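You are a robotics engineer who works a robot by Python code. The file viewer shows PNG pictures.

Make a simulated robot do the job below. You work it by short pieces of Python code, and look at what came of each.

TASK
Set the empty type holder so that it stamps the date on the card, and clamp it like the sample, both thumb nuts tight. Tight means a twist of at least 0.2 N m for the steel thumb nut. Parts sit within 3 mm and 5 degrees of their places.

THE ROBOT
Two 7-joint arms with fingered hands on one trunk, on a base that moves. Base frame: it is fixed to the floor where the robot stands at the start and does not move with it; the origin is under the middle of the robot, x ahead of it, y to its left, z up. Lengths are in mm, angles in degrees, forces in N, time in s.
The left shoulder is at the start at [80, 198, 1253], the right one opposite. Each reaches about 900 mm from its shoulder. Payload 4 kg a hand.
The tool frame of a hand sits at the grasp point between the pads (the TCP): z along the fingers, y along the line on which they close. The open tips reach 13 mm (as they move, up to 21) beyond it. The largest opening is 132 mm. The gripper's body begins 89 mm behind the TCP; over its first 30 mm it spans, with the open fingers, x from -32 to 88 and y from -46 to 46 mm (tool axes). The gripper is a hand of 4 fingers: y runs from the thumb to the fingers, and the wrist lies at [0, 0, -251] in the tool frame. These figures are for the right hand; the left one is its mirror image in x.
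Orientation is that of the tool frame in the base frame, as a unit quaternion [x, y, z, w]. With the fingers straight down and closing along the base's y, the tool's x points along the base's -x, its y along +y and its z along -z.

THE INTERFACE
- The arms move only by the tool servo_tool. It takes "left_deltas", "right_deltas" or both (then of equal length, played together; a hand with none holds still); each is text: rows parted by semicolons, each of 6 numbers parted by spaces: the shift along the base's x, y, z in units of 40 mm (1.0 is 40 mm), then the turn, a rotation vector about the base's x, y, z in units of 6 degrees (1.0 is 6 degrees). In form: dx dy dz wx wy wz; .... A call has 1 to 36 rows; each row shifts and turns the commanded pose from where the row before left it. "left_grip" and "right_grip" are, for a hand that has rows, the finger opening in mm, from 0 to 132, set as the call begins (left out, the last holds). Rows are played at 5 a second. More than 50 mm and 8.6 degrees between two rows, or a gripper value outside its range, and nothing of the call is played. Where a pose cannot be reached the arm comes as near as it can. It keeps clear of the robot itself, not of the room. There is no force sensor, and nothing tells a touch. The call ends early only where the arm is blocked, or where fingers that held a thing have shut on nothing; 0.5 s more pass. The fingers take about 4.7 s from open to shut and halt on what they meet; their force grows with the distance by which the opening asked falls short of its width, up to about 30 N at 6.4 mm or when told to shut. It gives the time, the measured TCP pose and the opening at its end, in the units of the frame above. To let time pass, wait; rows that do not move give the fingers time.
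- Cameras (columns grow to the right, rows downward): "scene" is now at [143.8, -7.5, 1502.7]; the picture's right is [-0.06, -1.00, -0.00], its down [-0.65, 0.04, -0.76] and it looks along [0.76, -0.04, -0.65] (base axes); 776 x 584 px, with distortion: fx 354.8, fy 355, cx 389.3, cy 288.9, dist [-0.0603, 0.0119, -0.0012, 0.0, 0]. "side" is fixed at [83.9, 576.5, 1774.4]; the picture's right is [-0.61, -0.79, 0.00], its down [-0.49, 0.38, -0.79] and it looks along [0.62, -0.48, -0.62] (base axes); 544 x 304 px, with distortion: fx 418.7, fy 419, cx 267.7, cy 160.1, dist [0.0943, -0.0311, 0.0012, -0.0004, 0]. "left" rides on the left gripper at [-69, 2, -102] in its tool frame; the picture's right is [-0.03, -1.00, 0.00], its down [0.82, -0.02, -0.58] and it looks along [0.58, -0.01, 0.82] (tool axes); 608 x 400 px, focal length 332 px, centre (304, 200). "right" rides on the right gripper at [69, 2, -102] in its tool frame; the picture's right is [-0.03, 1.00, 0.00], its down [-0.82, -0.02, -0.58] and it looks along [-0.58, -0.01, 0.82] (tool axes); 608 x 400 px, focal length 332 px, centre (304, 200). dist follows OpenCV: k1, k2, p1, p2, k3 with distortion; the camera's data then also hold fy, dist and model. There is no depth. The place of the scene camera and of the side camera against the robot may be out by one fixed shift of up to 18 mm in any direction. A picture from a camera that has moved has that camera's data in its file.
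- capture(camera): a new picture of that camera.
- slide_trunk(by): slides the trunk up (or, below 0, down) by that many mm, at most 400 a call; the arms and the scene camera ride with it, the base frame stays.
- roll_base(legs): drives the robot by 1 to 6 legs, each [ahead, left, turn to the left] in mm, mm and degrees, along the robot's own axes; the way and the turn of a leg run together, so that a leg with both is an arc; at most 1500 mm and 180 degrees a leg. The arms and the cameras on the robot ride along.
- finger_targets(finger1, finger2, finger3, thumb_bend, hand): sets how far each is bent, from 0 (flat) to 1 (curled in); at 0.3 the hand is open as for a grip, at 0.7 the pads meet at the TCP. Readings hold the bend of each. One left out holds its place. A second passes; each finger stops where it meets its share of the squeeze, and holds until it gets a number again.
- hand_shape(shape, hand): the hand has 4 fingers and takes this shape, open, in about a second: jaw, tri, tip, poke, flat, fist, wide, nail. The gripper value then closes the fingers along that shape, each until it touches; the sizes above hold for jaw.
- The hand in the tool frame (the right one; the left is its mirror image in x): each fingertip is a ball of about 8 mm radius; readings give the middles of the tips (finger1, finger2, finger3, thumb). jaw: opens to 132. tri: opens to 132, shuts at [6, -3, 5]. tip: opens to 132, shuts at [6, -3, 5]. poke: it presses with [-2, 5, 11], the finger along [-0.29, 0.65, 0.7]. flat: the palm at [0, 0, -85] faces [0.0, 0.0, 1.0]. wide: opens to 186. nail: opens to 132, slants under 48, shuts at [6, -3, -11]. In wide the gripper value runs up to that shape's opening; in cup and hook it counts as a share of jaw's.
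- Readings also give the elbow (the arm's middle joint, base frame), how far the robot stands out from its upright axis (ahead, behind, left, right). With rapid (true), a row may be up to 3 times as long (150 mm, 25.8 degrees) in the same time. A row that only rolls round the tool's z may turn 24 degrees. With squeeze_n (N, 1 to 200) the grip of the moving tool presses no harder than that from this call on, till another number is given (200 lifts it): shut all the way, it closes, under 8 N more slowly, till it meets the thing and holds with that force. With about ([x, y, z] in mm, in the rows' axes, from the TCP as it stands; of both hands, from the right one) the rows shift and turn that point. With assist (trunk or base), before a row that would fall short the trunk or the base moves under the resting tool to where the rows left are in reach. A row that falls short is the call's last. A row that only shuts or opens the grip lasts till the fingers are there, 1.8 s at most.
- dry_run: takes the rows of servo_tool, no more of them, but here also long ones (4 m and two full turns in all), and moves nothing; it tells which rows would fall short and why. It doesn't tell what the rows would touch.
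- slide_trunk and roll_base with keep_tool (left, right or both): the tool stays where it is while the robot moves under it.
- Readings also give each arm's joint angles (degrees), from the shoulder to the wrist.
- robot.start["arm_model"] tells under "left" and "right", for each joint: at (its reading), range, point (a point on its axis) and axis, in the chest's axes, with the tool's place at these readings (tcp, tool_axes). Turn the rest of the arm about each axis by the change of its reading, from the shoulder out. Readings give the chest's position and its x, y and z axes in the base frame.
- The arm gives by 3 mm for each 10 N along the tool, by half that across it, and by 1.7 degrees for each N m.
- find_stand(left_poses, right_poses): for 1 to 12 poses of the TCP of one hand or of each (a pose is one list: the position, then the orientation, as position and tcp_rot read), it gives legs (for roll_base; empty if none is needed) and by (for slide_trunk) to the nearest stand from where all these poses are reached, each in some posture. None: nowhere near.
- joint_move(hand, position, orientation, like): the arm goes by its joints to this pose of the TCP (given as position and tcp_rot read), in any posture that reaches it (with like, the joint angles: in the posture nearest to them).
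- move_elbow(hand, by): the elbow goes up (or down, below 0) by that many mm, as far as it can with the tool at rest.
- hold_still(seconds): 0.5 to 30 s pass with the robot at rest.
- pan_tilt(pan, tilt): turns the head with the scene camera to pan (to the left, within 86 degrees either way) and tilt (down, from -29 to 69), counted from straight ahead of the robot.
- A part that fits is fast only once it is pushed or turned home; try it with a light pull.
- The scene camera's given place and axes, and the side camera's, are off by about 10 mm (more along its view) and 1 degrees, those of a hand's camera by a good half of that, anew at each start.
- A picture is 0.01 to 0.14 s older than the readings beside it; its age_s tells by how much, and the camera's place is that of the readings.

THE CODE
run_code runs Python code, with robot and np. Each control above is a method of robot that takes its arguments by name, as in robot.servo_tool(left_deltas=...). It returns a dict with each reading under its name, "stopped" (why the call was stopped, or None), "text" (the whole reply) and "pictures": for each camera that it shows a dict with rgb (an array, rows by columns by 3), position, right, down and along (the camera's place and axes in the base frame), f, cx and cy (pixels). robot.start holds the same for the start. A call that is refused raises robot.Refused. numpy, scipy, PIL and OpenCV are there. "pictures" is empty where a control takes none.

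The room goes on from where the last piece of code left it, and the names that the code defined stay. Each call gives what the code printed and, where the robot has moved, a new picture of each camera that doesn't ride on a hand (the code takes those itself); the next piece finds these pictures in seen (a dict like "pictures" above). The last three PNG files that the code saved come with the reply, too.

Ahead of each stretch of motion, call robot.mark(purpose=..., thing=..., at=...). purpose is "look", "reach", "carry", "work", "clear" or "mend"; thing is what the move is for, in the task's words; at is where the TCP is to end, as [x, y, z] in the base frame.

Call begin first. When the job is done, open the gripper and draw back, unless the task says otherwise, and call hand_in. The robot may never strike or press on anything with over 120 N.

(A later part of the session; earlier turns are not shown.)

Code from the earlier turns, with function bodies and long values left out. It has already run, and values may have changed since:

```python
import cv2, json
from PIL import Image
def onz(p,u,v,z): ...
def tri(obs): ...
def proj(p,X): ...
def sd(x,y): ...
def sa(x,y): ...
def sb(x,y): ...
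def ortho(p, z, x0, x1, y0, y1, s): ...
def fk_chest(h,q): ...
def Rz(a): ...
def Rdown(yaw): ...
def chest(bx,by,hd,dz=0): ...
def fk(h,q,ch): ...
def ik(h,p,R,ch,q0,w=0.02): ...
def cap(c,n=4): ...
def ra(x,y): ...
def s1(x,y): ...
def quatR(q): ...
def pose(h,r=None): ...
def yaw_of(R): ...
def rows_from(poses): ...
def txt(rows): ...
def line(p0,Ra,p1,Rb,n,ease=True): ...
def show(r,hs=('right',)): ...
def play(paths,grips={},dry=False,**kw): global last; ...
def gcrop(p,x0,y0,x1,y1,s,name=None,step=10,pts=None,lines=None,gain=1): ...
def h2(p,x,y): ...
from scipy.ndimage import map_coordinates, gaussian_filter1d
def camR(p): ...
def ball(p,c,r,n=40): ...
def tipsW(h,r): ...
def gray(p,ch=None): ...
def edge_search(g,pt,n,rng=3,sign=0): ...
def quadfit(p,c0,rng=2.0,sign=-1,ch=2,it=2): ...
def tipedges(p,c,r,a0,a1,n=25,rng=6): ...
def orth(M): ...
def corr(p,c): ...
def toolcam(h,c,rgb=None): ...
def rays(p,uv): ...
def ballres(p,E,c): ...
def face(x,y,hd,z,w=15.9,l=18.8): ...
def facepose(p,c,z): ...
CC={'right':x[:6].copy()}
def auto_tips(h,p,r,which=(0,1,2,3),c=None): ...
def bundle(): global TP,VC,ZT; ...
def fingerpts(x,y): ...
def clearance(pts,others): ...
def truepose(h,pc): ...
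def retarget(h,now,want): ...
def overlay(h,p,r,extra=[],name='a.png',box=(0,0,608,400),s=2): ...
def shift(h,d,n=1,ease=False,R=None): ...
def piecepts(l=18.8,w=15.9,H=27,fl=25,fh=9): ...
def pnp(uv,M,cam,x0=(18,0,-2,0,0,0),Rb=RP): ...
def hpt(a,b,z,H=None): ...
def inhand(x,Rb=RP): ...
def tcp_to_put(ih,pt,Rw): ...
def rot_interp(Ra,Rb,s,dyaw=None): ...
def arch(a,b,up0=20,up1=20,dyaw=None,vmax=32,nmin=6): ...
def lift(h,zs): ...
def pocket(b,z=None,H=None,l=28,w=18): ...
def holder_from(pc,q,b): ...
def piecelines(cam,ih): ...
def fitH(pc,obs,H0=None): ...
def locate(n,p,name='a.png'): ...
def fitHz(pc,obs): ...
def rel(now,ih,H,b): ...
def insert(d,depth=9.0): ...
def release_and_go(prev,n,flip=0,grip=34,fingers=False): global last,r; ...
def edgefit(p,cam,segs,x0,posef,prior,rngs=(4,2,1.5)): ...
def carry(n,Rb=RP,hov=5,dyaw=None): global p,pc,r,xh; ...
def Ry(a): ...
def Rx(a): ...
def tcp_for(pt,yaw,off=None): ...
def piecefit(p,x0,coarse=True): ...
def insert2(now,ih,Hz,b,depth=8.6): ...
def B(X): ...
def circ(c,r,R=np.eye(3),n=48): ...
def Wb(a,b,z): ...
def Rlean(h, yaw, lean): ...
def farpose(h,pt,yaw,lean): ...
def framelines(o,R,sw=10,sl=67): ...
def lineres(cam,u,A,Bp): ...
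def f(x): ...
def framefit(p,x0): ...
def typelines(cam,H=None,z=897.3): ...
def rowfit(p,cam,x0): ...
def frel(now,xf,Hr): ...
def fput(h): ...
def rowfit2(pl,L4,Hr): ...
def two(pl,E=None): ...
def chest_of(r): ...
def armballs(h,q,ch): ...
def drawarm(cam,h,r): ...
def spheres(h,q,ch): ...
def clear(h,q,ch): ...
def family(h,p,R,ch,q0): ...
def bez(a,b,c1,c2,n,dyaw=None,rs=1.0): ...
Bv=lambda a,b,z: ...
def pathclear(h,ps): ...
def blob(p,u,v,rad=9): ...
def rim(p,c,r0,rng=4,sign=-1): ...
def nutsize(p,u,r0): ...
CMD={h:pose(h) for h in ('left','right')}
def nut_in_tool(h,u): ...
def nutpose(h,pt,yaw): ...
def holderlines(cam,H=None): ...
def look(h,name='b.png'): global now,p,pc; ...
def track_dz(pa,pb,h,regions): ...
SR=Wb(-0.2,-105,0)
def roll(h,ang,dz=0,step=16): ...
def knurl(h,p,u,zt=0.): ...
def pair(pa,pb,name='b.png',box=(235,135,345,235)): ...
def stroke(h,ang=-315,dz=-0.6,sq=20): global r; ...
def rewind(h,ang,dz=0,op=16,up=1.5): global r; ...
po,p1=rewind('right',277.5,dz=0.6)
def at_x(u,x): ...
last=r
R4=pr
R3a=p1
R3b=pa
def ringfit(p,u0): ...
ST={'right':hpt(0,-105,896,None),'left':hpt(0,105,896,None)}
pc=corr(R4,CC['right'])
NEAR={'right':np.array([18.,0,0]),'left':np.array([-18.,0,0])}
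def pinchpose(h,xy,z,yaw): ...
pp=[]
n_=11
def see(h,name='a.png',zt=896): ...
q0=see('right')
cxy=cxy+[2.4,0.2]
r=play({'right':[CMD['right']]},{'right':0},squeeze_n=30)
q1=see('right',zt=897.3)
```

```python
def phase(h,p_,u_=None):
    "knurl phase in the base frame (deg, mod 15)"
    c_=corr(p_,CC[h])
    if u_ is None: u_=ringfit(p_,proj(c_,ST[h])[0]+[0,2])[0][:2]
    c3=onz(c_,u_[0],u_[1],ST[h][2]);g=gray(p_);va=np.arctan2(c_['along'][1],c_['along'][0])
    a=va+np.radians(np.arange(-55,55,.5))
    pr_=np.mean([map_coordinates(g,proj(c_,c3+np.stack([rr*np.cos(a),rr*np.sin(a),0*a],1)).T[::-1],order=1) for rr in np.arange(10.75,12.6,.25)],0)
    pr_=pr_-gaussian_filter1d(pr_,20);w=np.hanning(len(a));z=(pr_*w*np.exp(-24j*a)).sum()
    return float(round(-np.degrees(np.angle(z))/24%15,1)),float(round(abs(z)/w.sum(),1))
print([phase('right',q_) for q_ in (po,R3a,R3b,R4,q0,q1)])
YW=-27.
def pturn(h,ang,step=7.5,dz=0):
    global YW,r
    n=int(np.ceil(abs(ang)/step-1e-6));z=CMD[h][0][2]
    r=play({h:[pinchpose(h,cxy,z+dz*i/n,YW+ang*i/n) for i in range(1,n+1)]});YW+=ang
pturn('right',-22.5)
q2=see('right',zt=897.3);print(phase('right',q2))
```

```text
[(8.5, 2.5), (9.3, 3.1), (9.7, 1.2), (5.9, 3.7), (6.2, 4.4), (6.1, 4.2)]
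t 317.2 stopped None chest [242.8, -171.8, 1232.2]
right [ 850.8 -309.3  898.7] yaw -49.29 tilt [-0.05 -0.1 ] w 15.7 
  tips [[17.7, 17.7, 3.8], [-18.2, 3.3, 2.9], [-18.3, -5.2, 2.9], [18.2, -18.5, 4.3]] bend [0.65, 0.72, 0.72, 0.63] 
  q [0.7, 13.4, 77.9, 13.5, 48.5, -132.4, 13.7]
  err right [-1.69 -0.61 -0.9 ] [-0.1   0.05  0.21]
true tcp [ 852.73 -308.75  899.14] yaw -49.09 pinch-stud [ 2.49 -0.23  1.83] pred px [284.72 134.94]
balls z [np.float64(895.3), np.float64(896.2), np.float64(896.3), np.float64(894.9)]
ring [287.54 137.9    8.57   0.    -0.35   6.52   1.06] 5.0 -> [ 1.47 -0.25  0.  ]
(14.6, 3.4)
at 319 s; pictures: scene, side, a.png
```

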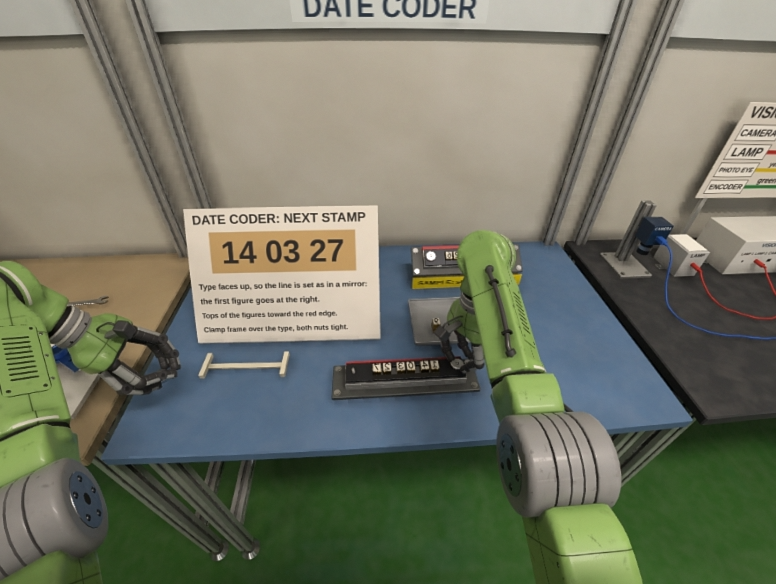

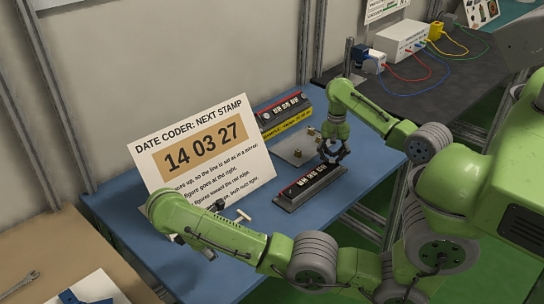

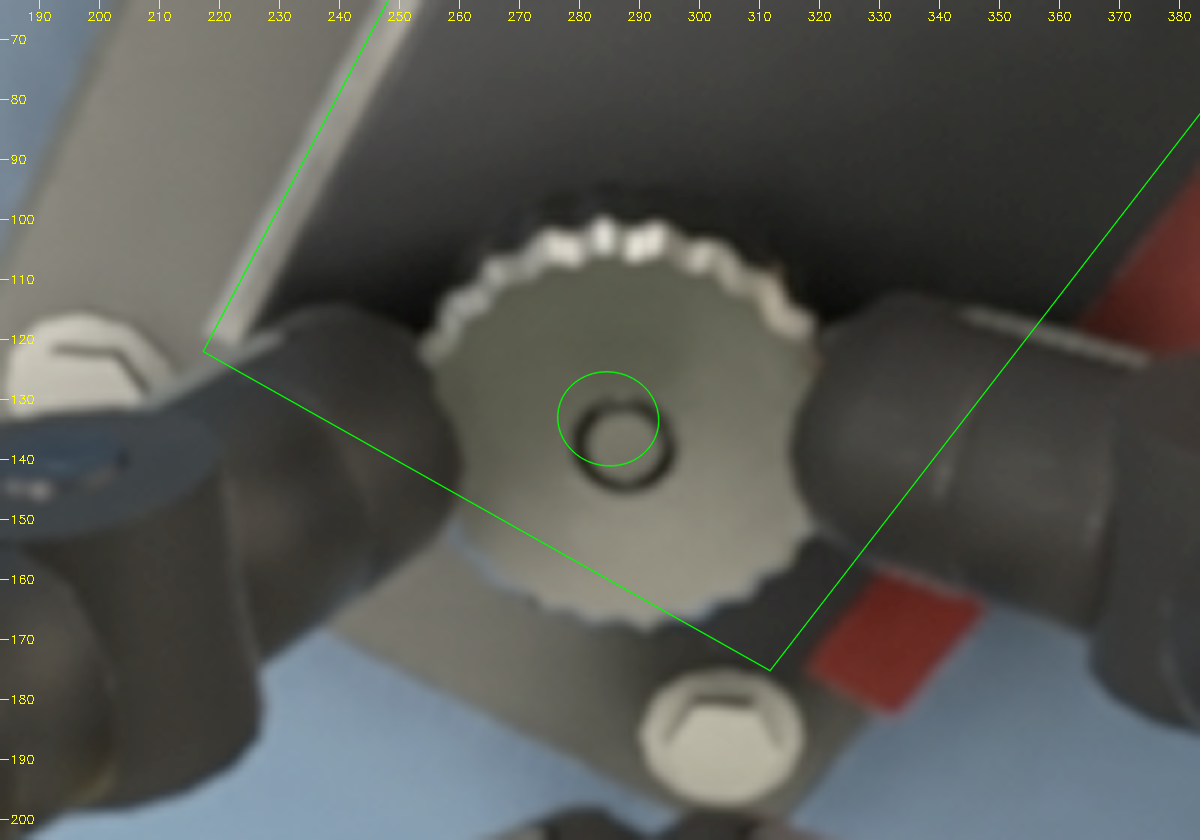

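```python
pturn('right',-90,8.2,dz=0.3)
q3=see('right',zt=897.3);print(phase('right',q3))
```

```text
t 323.3 stopped None chest [242.3, -172.1, 1232.2]
right [ 827.  -308.   898.9] yaw -139.87 tilt [ 0.19 -0.18] w 15.7 
  tips [[17.7, 17.7, 3.8], [-18.2, 3.3, 2.9], [-18.3, -5.2, 2.9], [18.2, -18.5, 4.3]] bend [0.65, 0.72, 0.72, 0.63] 
  q [0.1, 6.0, 93.7, 1.3, 44.0, -125.6, 100.4]
  err right [-0.11 -1.31 -1.  ] [-0.18 -0.19 -0.37]
true tcp [ 824.68 -307.87  898.75] yaw -139.70 pinch-stud [-0.04 -1.31  1.46] pred px [286.91 137.79]
balls z [np.float64(895.0), np.float64(895.8), np.float64(895.8), np.float64(894.4)]
ring [288.11 138.37   8.22  -0.34  -0.1    6.63   1.18] 24.6 -> [ 0.09 -0.47  0.  ]
(12.6, 6.7)
at 325 s; pictures: scene, side, a.png
```

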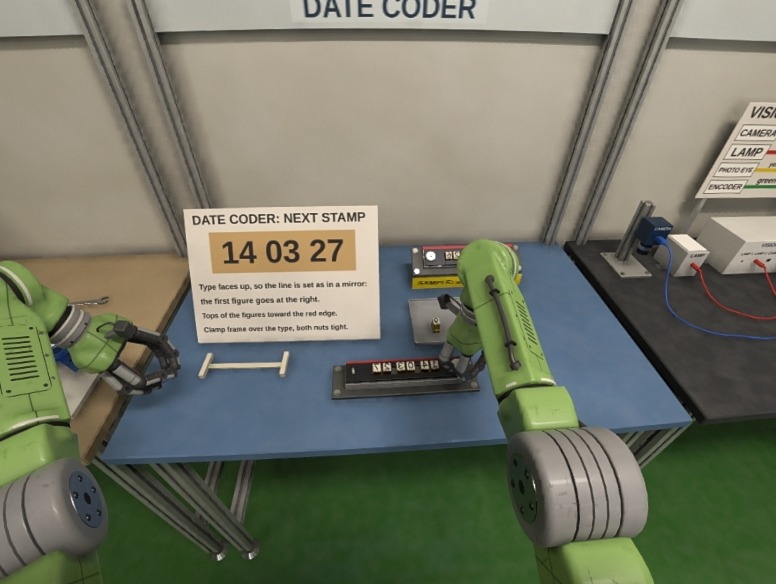

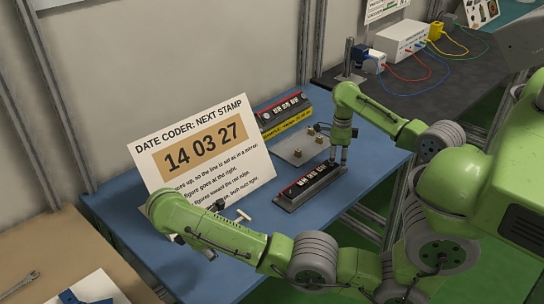

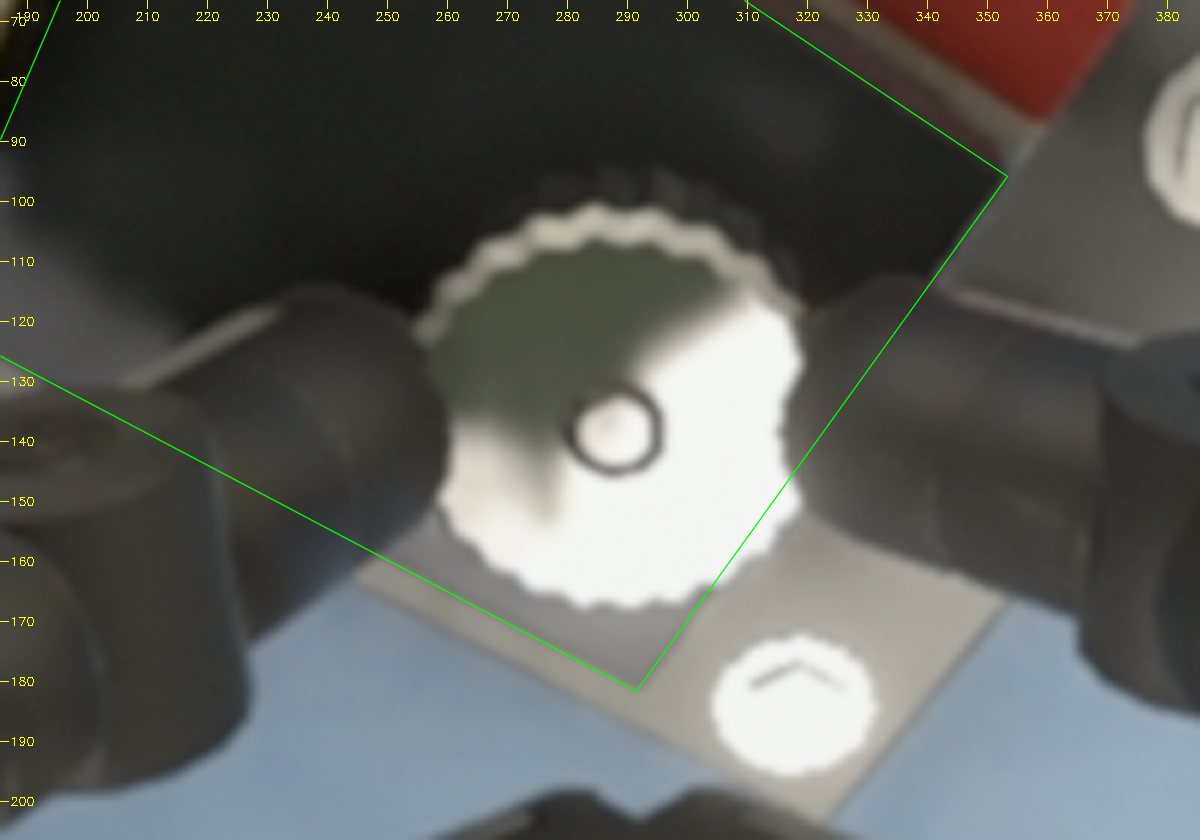

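```python
def pback(h,ang,op=33,up=2.,dz=0,sq=30):
    global YW,r
    r=play({h:[CMD[h]]},{h:op})
    n=int(np.ceil(abs(ang)/8.3));z=CMD[h][0][2]
    r=play({h:[pinchpose(h,cxy,z+dz*i/n+up*min(1,(n-i)/2.),YW+ang*i/n) for i in range(1,n+1)]});YW+=ang
    assert not r['stopped'] and np.linalg.norm(pose(h)[0]-CMD[h][0])<4.5
    r=play({h:[CMD[h]]},{h:0},squeeze_n=sq)
pback('right',112.5,dz=-0.4)
q4=see('right','b.png',zt=897.3);print(phase('right',q4))
pturn('right',-52.5)
q5=see('right',zt=897.3);print(phase('right',q5))
```

```text
t 328.1 stopped None chest [243.0, -172.7, 1232.0]
right [ 826.5 -305.2  900. ] yaw -139.50 tilt [ 0.29 -0.14] w 34.7 
  tips [[18.2, 24.9, 5.3], [-17.0, 24.4, 5.2], [-17.6, -24.1, 4.9], [17.5, -26.0, 4.8]] bend [0.6, 0.61, 0.61, 0.59] 
  q [0.0, 6.1, 93.6, 1.4, 44.1, -125.6, 100.2]
  err right [-0.61  1.49  0.1 ] [-0.14 -0.29 -0.  ]
t 331.8 stopped None chest [243.2, -172.8, 1232.0]
right [ 857.5 -303.6  900.5] yaw -26.71 tilt [-0.11  0.03] w 33.0 
  tips [[18.2, 24.1, 4.8], [-17.0, 24.4, 5.2], [-17.6, -24.1, 4.9], [19.0, -23.7, 4.7]] bend [0.61, 0.6, 0.6, 0.6] 
  q [0.3, 15.1, 72.8, 18.7, 50.9, -135.6, -6.3]
  err right [ 0.66 -0.43  1.  ] [0.03 0.11 0.29]
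t 334.4 stopped None chest [243.3, -172.2, 1232.2]
right [ 858.  -304.7  898.2] yaw -26.82 tilt [-0.14 -0.08] w 13.1 
  tips [[18.2, 17.8, 4.1], [-17.6, 5.7, 3.2], [-18.1, -3.1, 3.7], [18.4, -17.3, 4.6]] bend [0.65, 0.71, 0.72, 0.64] 
  q [0.3, 15.0, 72.8, 18.9, 50.6, -135.5, -6.2]
  err right [ 1.16 -1.53 -1.3 ] [-0.08  0.14  0.18]
true tcp [ 856.63 -304.53  900.71] yaw -26.88 pinch-stud [ 2.12 -1.48  3.41] pred px [290.69 131.03]
balls z [np.float64(896.6), np.float64(897.5), np.float64(897.0), np.float64(896.2)]
ring [290.18 132.84   8.51  -0.14  -0.37   6.76   1.09] 6.6 -> [ 0.52 -0.49  0.  ]
(0.4, 4.4)
t 338.1 stopped None chest [244.8, -176.6, 1231.2]
right [ 844.2 -324.5  897.5] yaw -79.45 tilt [-0.03 -0.57] w 10.6 
  tips [[17.6, 12.9, 2.4], [-17.6, 5.7, 3.2], [-18.1, -4.2, 4.7], [17.1, -10.1, 2.3]] bend [0.69, 0.71, 0.72, 0.66] 
  q [1.6, 10.5, 82.1, 11.9, 47.3, -131.8, 42.3]
  err right [  0.12 -11.8   -2.  ] [-0.57  0.03  0.05]
true tcp [ 844.89 -324.64  897.8 ] yaw -79.41 pinch-stud [  3.13 -12.04   0.35] pred px [285.61 107.1 ]
balls z [np.float64(895.2), np.float64(894.7), np.float64(893.3), np.float64(895.4)]
ring [288.41 108.09   9.15   0.42  -0.48   7.76   1.2 ] 8.1 -> [ 0.96 -0.18  0.  ]
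(0.7, 3.0)
at 339 s; pictures: scene, side, b.png, a.png
```

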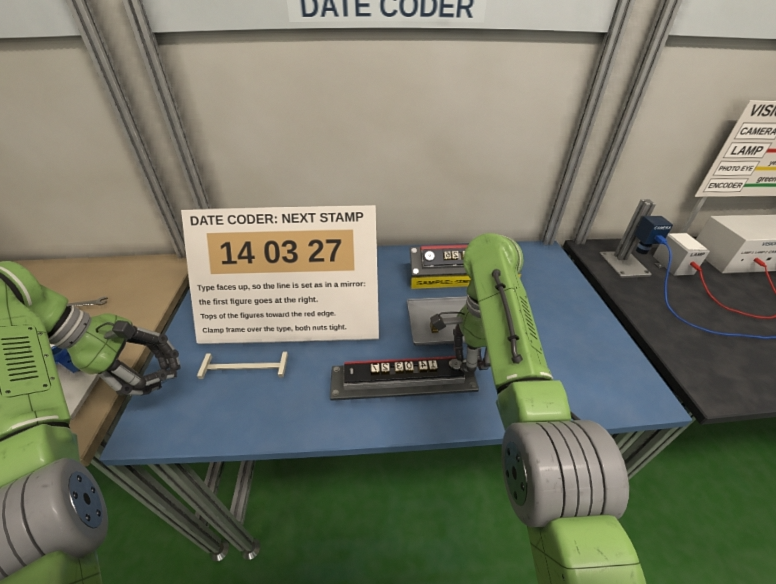

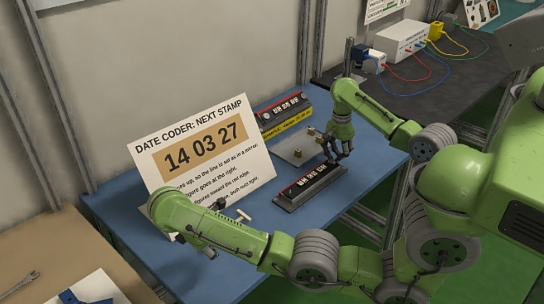

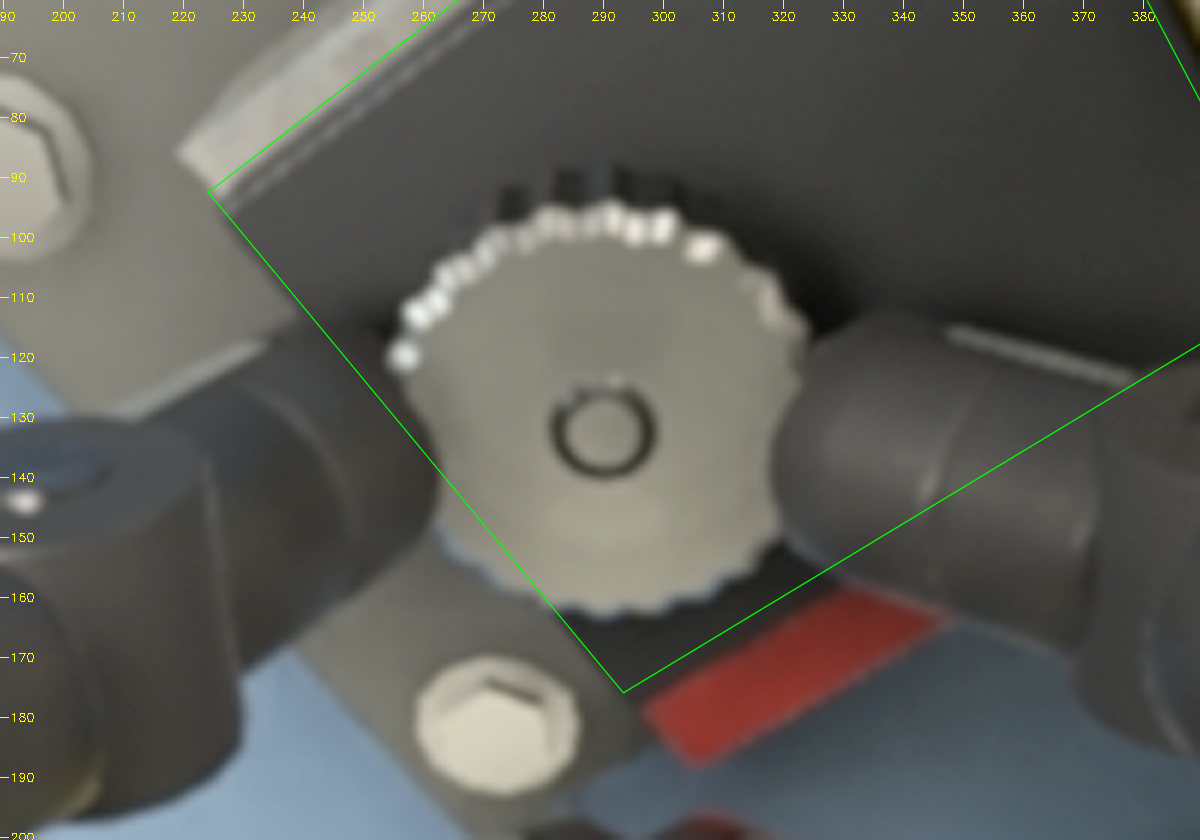

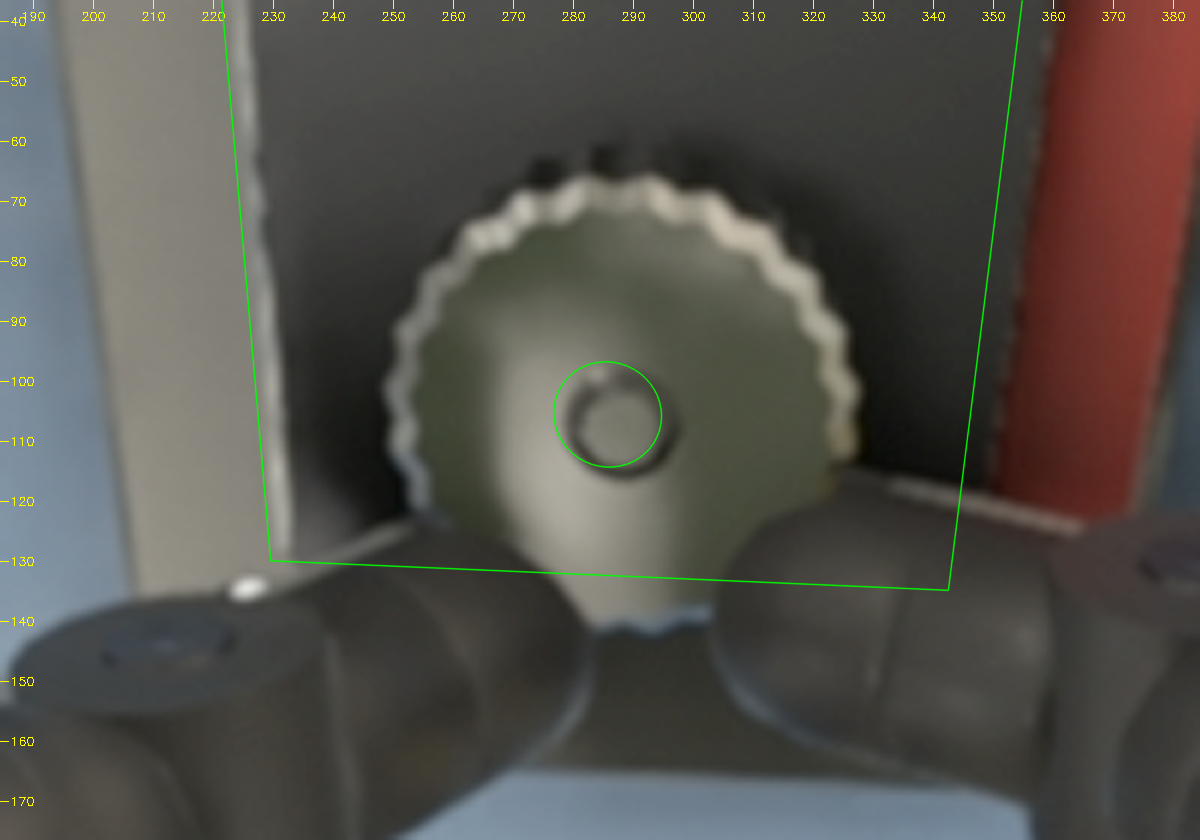

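```python
robot.mark(purpose="work",thing="right thumb nut",at=[839.3,-295,899.4])
r=play({'right':[CMD['right']]},{'right':33})
wxy=np.array([839.8,-294.8])
def wpose(z,yaw): return np.r_[wxy,z],Rdown(yaw)
pA=CMD['right'][0];pp=[]
for s_,z in ((.15,901.5),(.5,902),(.85,901.8),(1,900.5),(1,899.5)):
    pp.append((np.r_[pA[:2]*(1-s_)+wxy*s_,z],Rdown(YW+(-66-YW)*s_)))
r=play({'right':pp});YW=-66.
q6=see('right','b.png',zt=897.3);print(phase('right',q6))
```

```text
t 341.3 stopped None chest [243.5, -174.2, 1231.3]
right [ 843.8 -313.5  898.8] yaw -79.54 tilt [-0.07 -0.09] w 35.2 
  tips [[18.1, 28.2, 5.3], [-18.5, 23.7, 4.4], [-17.7, -24.3, 5.6], [18.2, -25.6, 4.6]] bend [0.58, 0.6, 0.6, 0.59] 
  q [1.1, 10.4, 81.2, 13.3, 48.7, -132.5, 43.5]
  err right [-0.28 -0.8  -0.7 ] [-0.09  0.07 -0.04]
t 343.0 stopped None chest [243.2, -173.9, 1231.4]
right [ 839.6 -294.6  899.9] yaw -66.17 tilt [ 0.19 -0.13] w 33.7 
  tips [[18.3, 25.0, 5.0], [-18.5, 23.7, 4.4], [-17.7, -24.3, 5.6], [17.9, -24.0, 5.0]] bend [0.6, 0.6, 0.6, 0.6] 
  q [-1.1, 9.4, 80.9, 15.7, 49.4, -133.6, 33.1]
  err right [-0.2  0.2  0.4] [-0.12 -0.19 -0.17]
true tcp [ 840.92 -294.71  900.33] yaw -66.02 pinch-stud [-4.85 16.65  3.  ] pred px [285.55 179.07]
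balls z [np.float64(895.4), np.float64(896.0), np.float64(894.7), np.float64(895.2)]
ring [287.93 181.45   7.94  -0.04   0.37   5.06   0.75] 6.3 -> [ 1.26 -0.66  0.  ]
(0.8, 0.5)
at 344 s; pictures: scene, side, b.png
```

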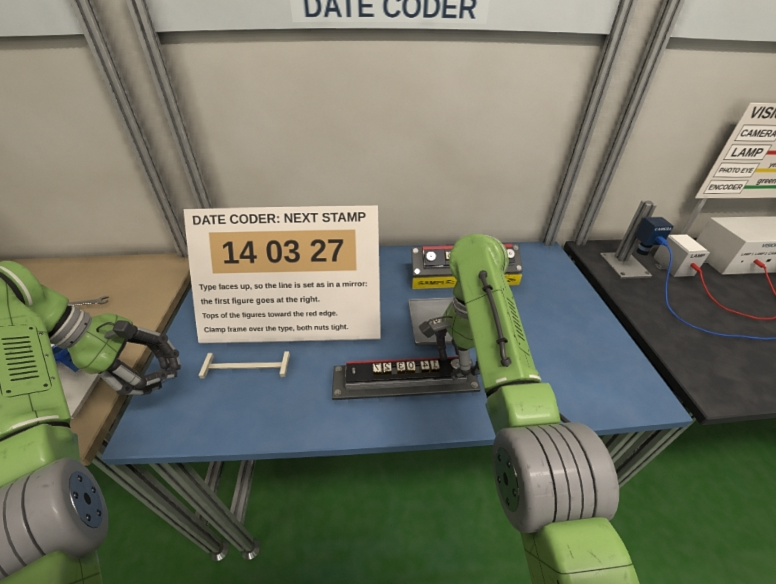

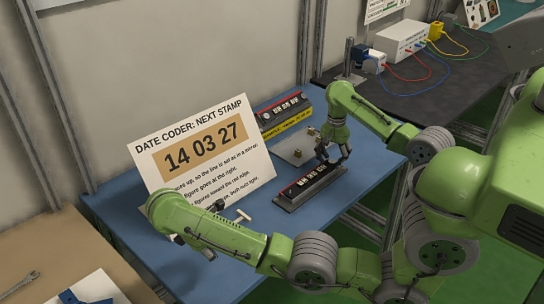

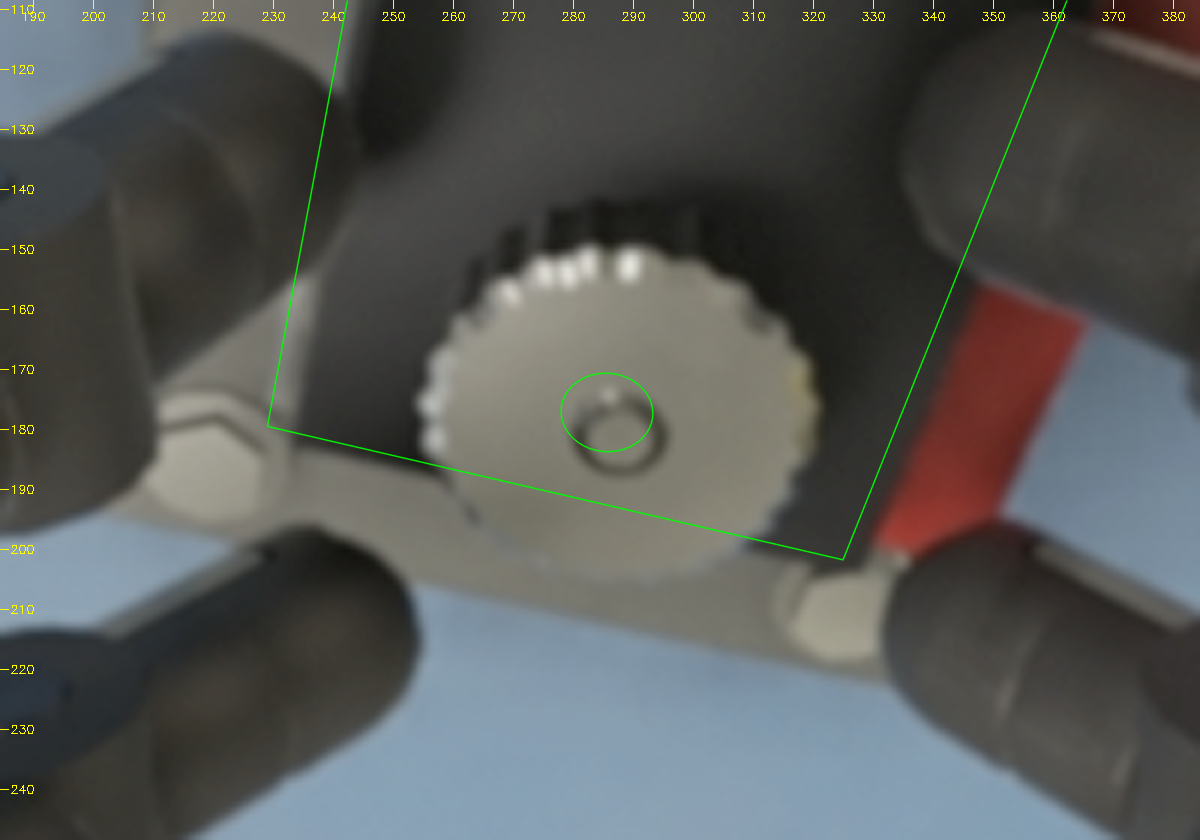

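```python
wxy=wxy+[-0.7,-0.5]
r=play({'right':[wpose(899.0,YW)]*1+[wpose(899.0,YW)]*8},{'right':0},squeeze_n=200)
q7=see('right','b.png',zt=897.3);print(phase('right',q7))
r=play({'right':[wpose(898.8,YW-a_) for a_ in (4.5,9,13.5,18,22.5)]});YW-=22.5
q8=see('right','a.png',zt=897.3);print(phase('right',q8))
```

```text
t 349.9 stopped None chest [243.5, -172.2, 1232.0]
right [ 839.  -294.7  897.9] yaw -66.08 tilt [ 0.03 -0.16] w 0.1 
  tips [[18.3, 4.1, 3.6], [-18.0, 9.0, 2.7], [-18.0, -1.0, 3.8], [18.7, -1.4, 3.1]] bend [0.72, 0.71, 0.73, 0.71] 
  q [-1.0, 9.2, 81.0, 15.6, 49.4, -133.8, 33.1]
  err right [-0.1  0.6 -1.1] [-0.16 -0.03 -0.08]
true tcp [ 838.68 -294.72  899.46] yaw -66.11 pinch-stud [-7.06 16.65  2.14] pred px [290.86 182.12]
balls z [np.float64(895.8), np.float64(896.8), np.float64(895.7), np.float64(896.3)]
ring [294.1  182.46   7.82  -0.41   0.76   5.44   0.86] 4.5 -> [1.22 0.35 0.  ]
(11.4, 0.7)
t 352.8 stopped None chest [243.8, -172.0, 1232.0]
right [ 839.1 -294.4  898.2] yaw -88.22 tilt [0.08 0.08] w 0.1 
  tips [[18.3, 4.9, 4.0], [-17.2, 7.4, 1.2], [-18.0, -1.0, 3.8], [19.9, -3.2, 3.2]] bend [0.71, 0.72, 0.73, 0.71] 
  q [-0.9, 9.4, 84.2, 10.5, 47.5, -130.5, 53.0]
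  err right [ 0.   0.9 -0.6] [ 0.08 -0.08  0.28]
true tcp [ 837.42 -295.1   898.98] yaw -88.56 pinch-stud [-1.48 17.81  1.74] pred px [294.22 182.21]
balls z [np.float64(895.0), np.float64(897.7), np.float64(895.1), np.float64(895.8)]
ring [293.73 181.38   7.92  -0.1    0.85   5.35   0.86] 6.7 -> [-0.19  0.38  0.  ]
(7.2, 2.0)
at 354 s; pictures: scene, side, b.png, a.png
```

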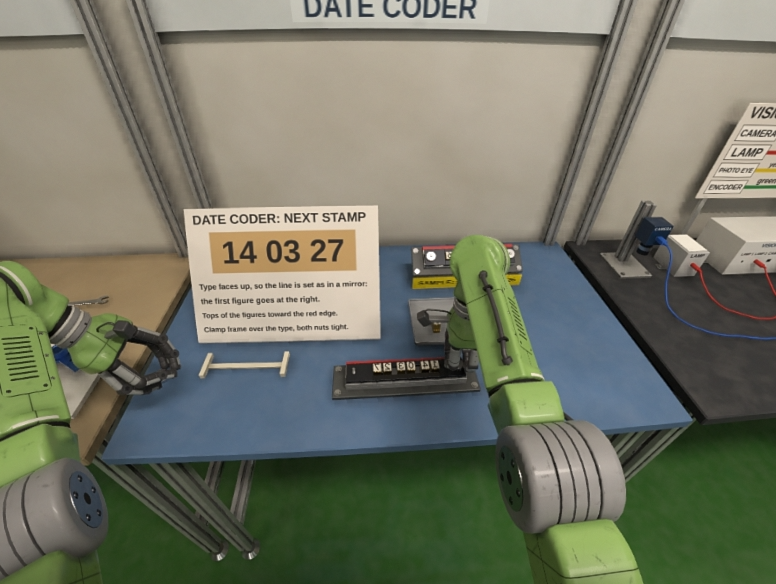

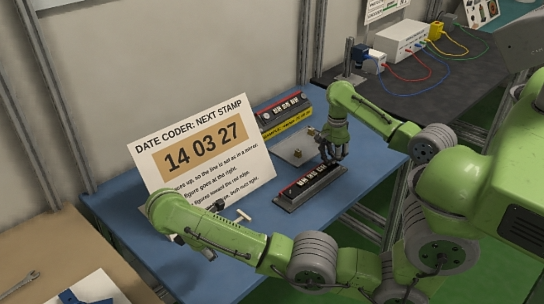

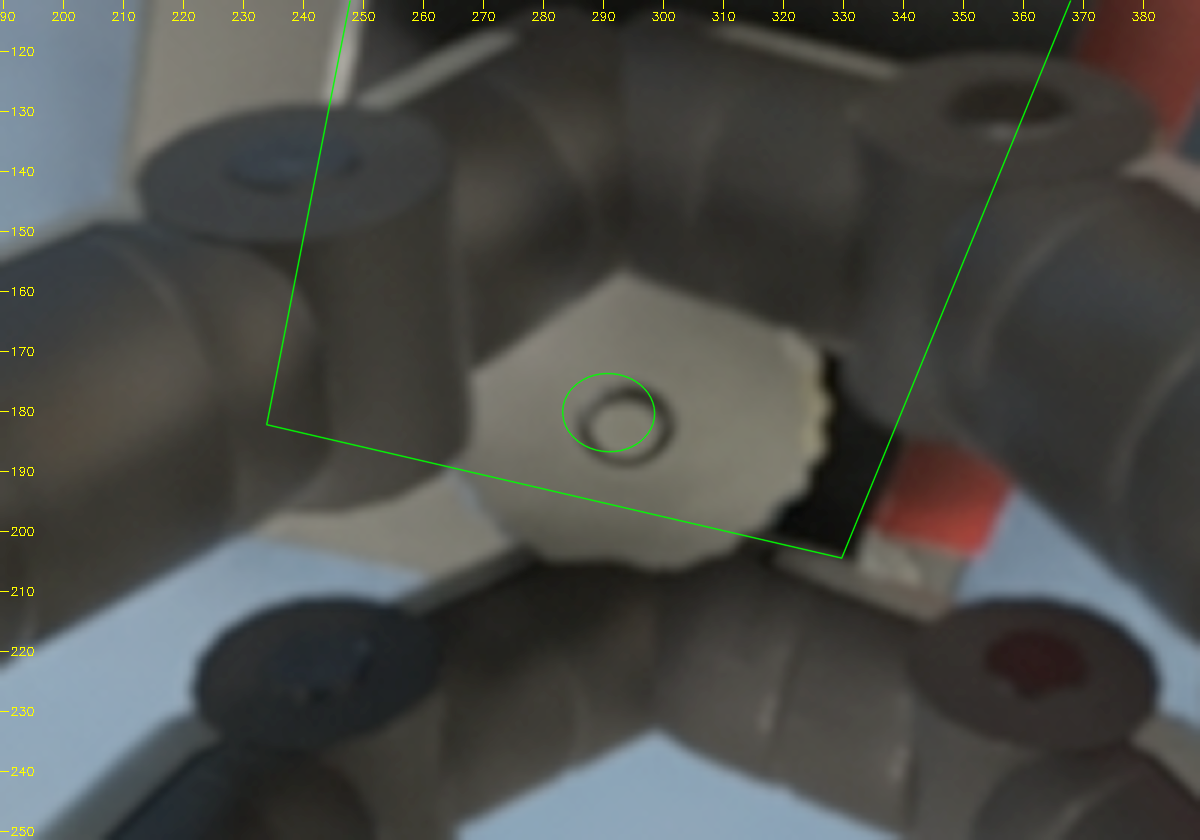

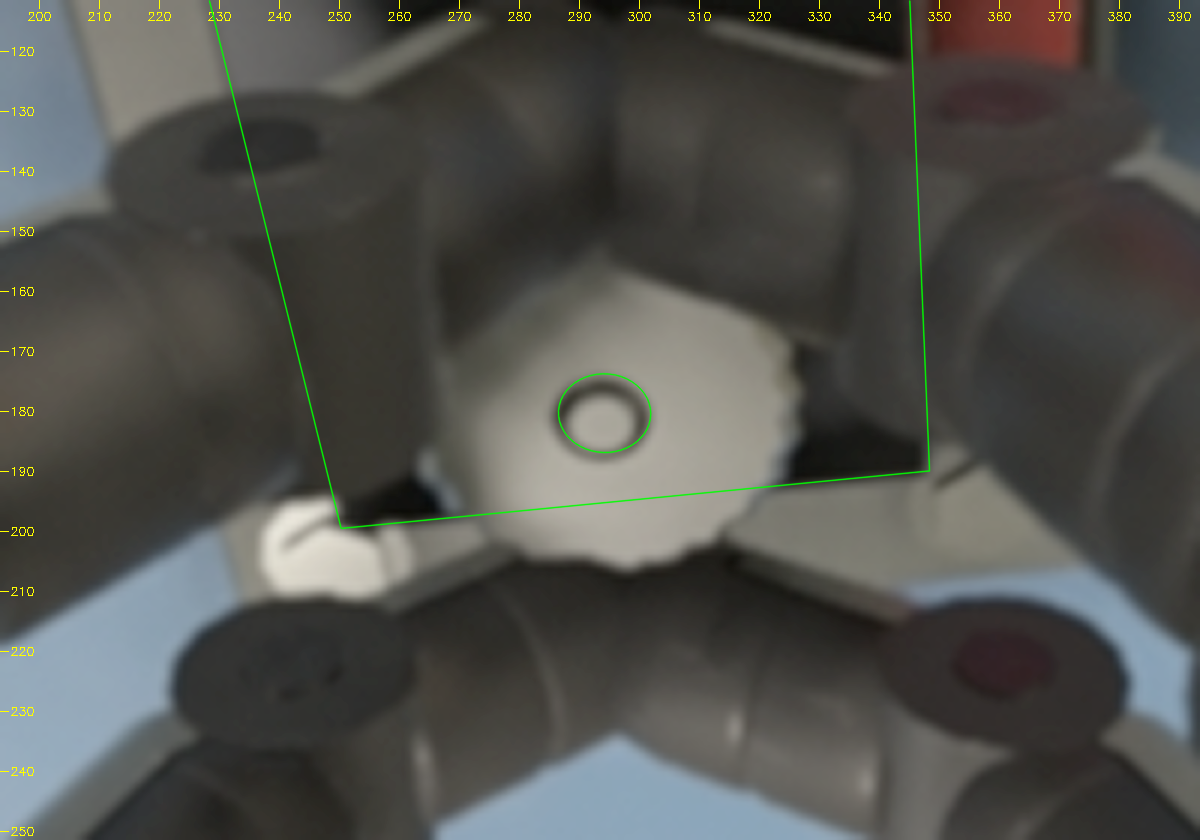

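```python
def polar(h,p_,dz=-2.0,u_=None,a=np.radians(np.arange(0,360,.5))):
    c_=corr(p_,CC[h])
    if u_ is None:
        x_=ringfit(p_,proj(c_,ST[h])[0]+[0,1])[0];u_=x_[:2]
    c3=onz(c_,u_[0],u_[1],ST[h][2])+[0,0,dz];g=gray(p_)
    return np.array([map_coordinates(g,proj(c_,c3+np.stack([rr*np.cos(a),rr*np.sin(a),0*a],1)).T[::-1],order=3) for rr in np.arange(9.5,15,.1)])
def polars(h,qs,name='a.png'):
    ims=[]
    for q_ in qs:
        P_=polar(h,q_);P_=np.clip(255*(np.clip(P_,0,255)/200)**.7,0,255)
        im=cv2.cvtColor(cv2.resize(P_,None,fx=2,fy=2).astype(np.uint8),cv2.COLOR_GRAY2RGB)
        for a_ in range(0,360,15):
            cv2.line(im,(a_*4,0),(a_*4,18),(255,255,0),1);cv2.line(im,(a_*4,92),(a_*4,110),(255,255,0),1)
            if a_%45==0: cv2.putText(im,str(a_),(a_*4+2,12),0,.4,(255,0,0),1)
        ims.append(im)
    Image.fromarray(np.vstack(ims)).save(name)
def phases(h,q_):
    P_=polar(h,q_);a=np.radians(np.arange(0,360,.5));out=[]
    inner=P_[8:15].mean(0);outer=P_[42:50].mean(0);mid=P_[24:36].mean(0)
    pr_=mid-gaussian_filter1d(mid,20,mode='wrap')
    for c0 in range(0,360,30):
        dd=(np.degrees(a)-c0+180)%360-180;w=np.where(abs(dd)<30,np.cos(np.radians(dd*3))**2,0)
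        con=((inner-outer)*w).sum()/w.sum();z=(pr_*w*np.exp(-24j*a)).sum()/w.sum()*np.sign(con)
        out.append('%d:%.1f(%.1f)'%(c0,-np.degrees(np.angle(z))/24%15,abs(z)))
    print(' '.join(out))
qs=[q1,q2,q3,q4,q5,q6,q7,q8]
polars('right',qs)
for q_ in qs: phases('right',q_)
```

```text
0:4.6(3.7) 30:2.8(4.7) 60:4.0(0.6) 90:5.2(3.8) 120:7.0(15.5) 150:5.9(14.0) 180:7.7(10.5) 210:6.6(15.3) 240:8.0(2.2) 270:3.7(2.1) 300:7.1(2.8) 330:5.5(3.3)
0:11.2(3.9) 30:11.5(1.6) 60:13.3(3.2) 90:12.5(8.6) 120:0.4(18.2) 150:14.2(15.2) 180:0.4(8.3) 210:1.0(2.4) 240:10.5(2.4) 270:0.3(1.0) 300:14.5(2.6) 330:13.0(3.7)
0:12.5(8.9) 30:13.6(10.5) 60:13.1(11.2) 90:13.2(8.2) 120:13.6(1.9) 150:7.5(2.9) 180:0.1(7.4) 210:13.0(7.8) 240:10.7(9.1) 270:10.3(10.6) 300:11.7(3.1) 330:12.4(2.0)
0:13.8(3.5) 30:13.0(4.1) 60:13.1(0.4) 90:13.5(3.3) 120:1.5(18.2) 150:0.0(13.4) 180:1.6(8.1) 210:14.0(16.4) 240:14.3(6.1) 270:6.0(2.5) 300:0.8(2.8) 330:0.1(4.3)
0:2.6(5.2) 30:2.2(10.3) 60:1.8(11.1) 90:1.5(10.7) 120:4.0(11.8) 150:2.4(7.6) 180:1.4(3.6) 210:14.6(3.2) 240:10.9(0.3) 270:0.3(5.7) 300:14.6(3.0) 330:10.9(0.3)
0:10.1(4.6) 30:12.5(4.2) 60:13.1(5.9) 90:0.5(6.8) 120:2.1(15.3) 150:0.5(12.4) 180:1.4(7.7) 210:0.9(9.2) 240:5.6(2.7) 270:10.9(0.7) 300:14.6(0.8) 330:11.5(2.3)
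0:9.7(4.5) 30:10.2(4.6) 60:2.2(0.9) 90:3.0(0.1) 120:1.1(0.5) 150:0.5(0.3) 180:5.7(0.2) 210:0.2(1.8) 240:11.3(0.8) 270:0.3(0.4) 300:12.0(0.6) 330:7.8(2.8)
0:3.4(3.8) 30:6.9(1.4) 60:13.6(0.2) 90:14.6(0.1) 120:6.4(0.1) 150:14.1(0.7) 180:5.7(0.9) 210:7.2(4.1) 240:9.2(1.4) 270:3.6(2.5) 300:4.3(3.2) 330:2.3(3.5)
at 354 s; pictures: a.png
```

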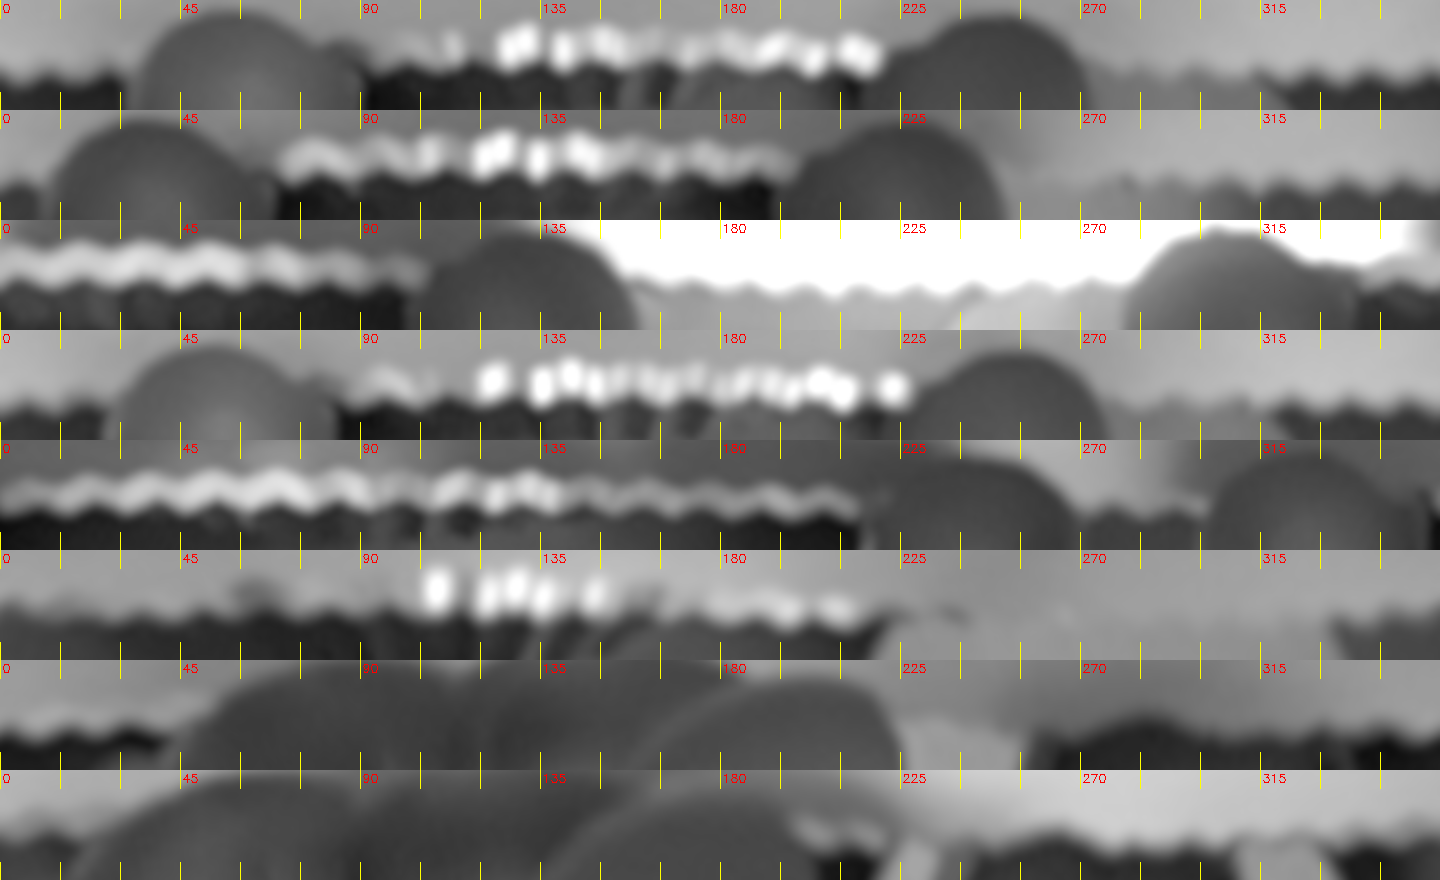

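```python
def wturn(h,ang,step=10.5,z=None):
    global YW,r
    n=int(np.ceil(abs(ang)/step-1e-6));z0=CMD[h][0][2];z=z0 if z is None else z
    r=play({h:[wpose(z0+(z-z0)*i/n,YW+ang*i/n) for i in range(1,n+1)]});YW+=ang
wturn('right',-52.5,z=899.1)
q9=see('right','b.png',zt=897.3);phases('right',q9)
def side(qs,name='a.png',box=(255,150,340,215)):
    Image.fromarray(np.hstack([gcrop(q_,*box,1400//(len(qs)*(box[2]-box[0])),None,gain=1.3) for q_ in qs])).save(name)
side([q7,q8,q9])
```

```text
t 357.5 stopped None chest [244.0, -171.9, 1232.0]
right [ 838.5 -295.5  900.2] yaw -140.99 tilt [-0.11 -0.04] w 0.1 
  tips [[17.7, 7.4, 4.3], [-17.2, 7.4, 1.2], [-18.0, -2.3, 4.8], [20.8, -2.2, 3.3]] bend [0.71, 0.72, 0.73, 0.72] 
  q [-1.0, 11.1, 88.5, 1.2, 44.2, -125.5, 102.7]
  err right [-0.6 -0.2  1.1] [-0.04  0.11  0.01]
true tcp [ 837.58 -294.77  900.24] yaw -140.77 pinch-stud [13.07 11.52  2.93] pred px [293.28 179.57]
balls z [np.float64(895.9), np.float64(899.0), np.float64(895.4), np.float64(896.9)]
ring [293.84 180.18   7.53   0.11   0.87   5.77   1.05] 3.5 -> [-0.09 -0.34  0.  ]
0:5.2(0.6) 30:13.4(0.2) 60:14.9(0.2) 90:3.7(0.8) 120:12.3(0.2) 150:3.1(10.2) 180:2.7(5.1) 210:7.3(3.4) 240:10.6(2.8) 270:7.9(6.3) 300:6.6(7.1) 330:8.7(3.4)
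at 359 s; pictures: scene, side, b.png, a.png
```

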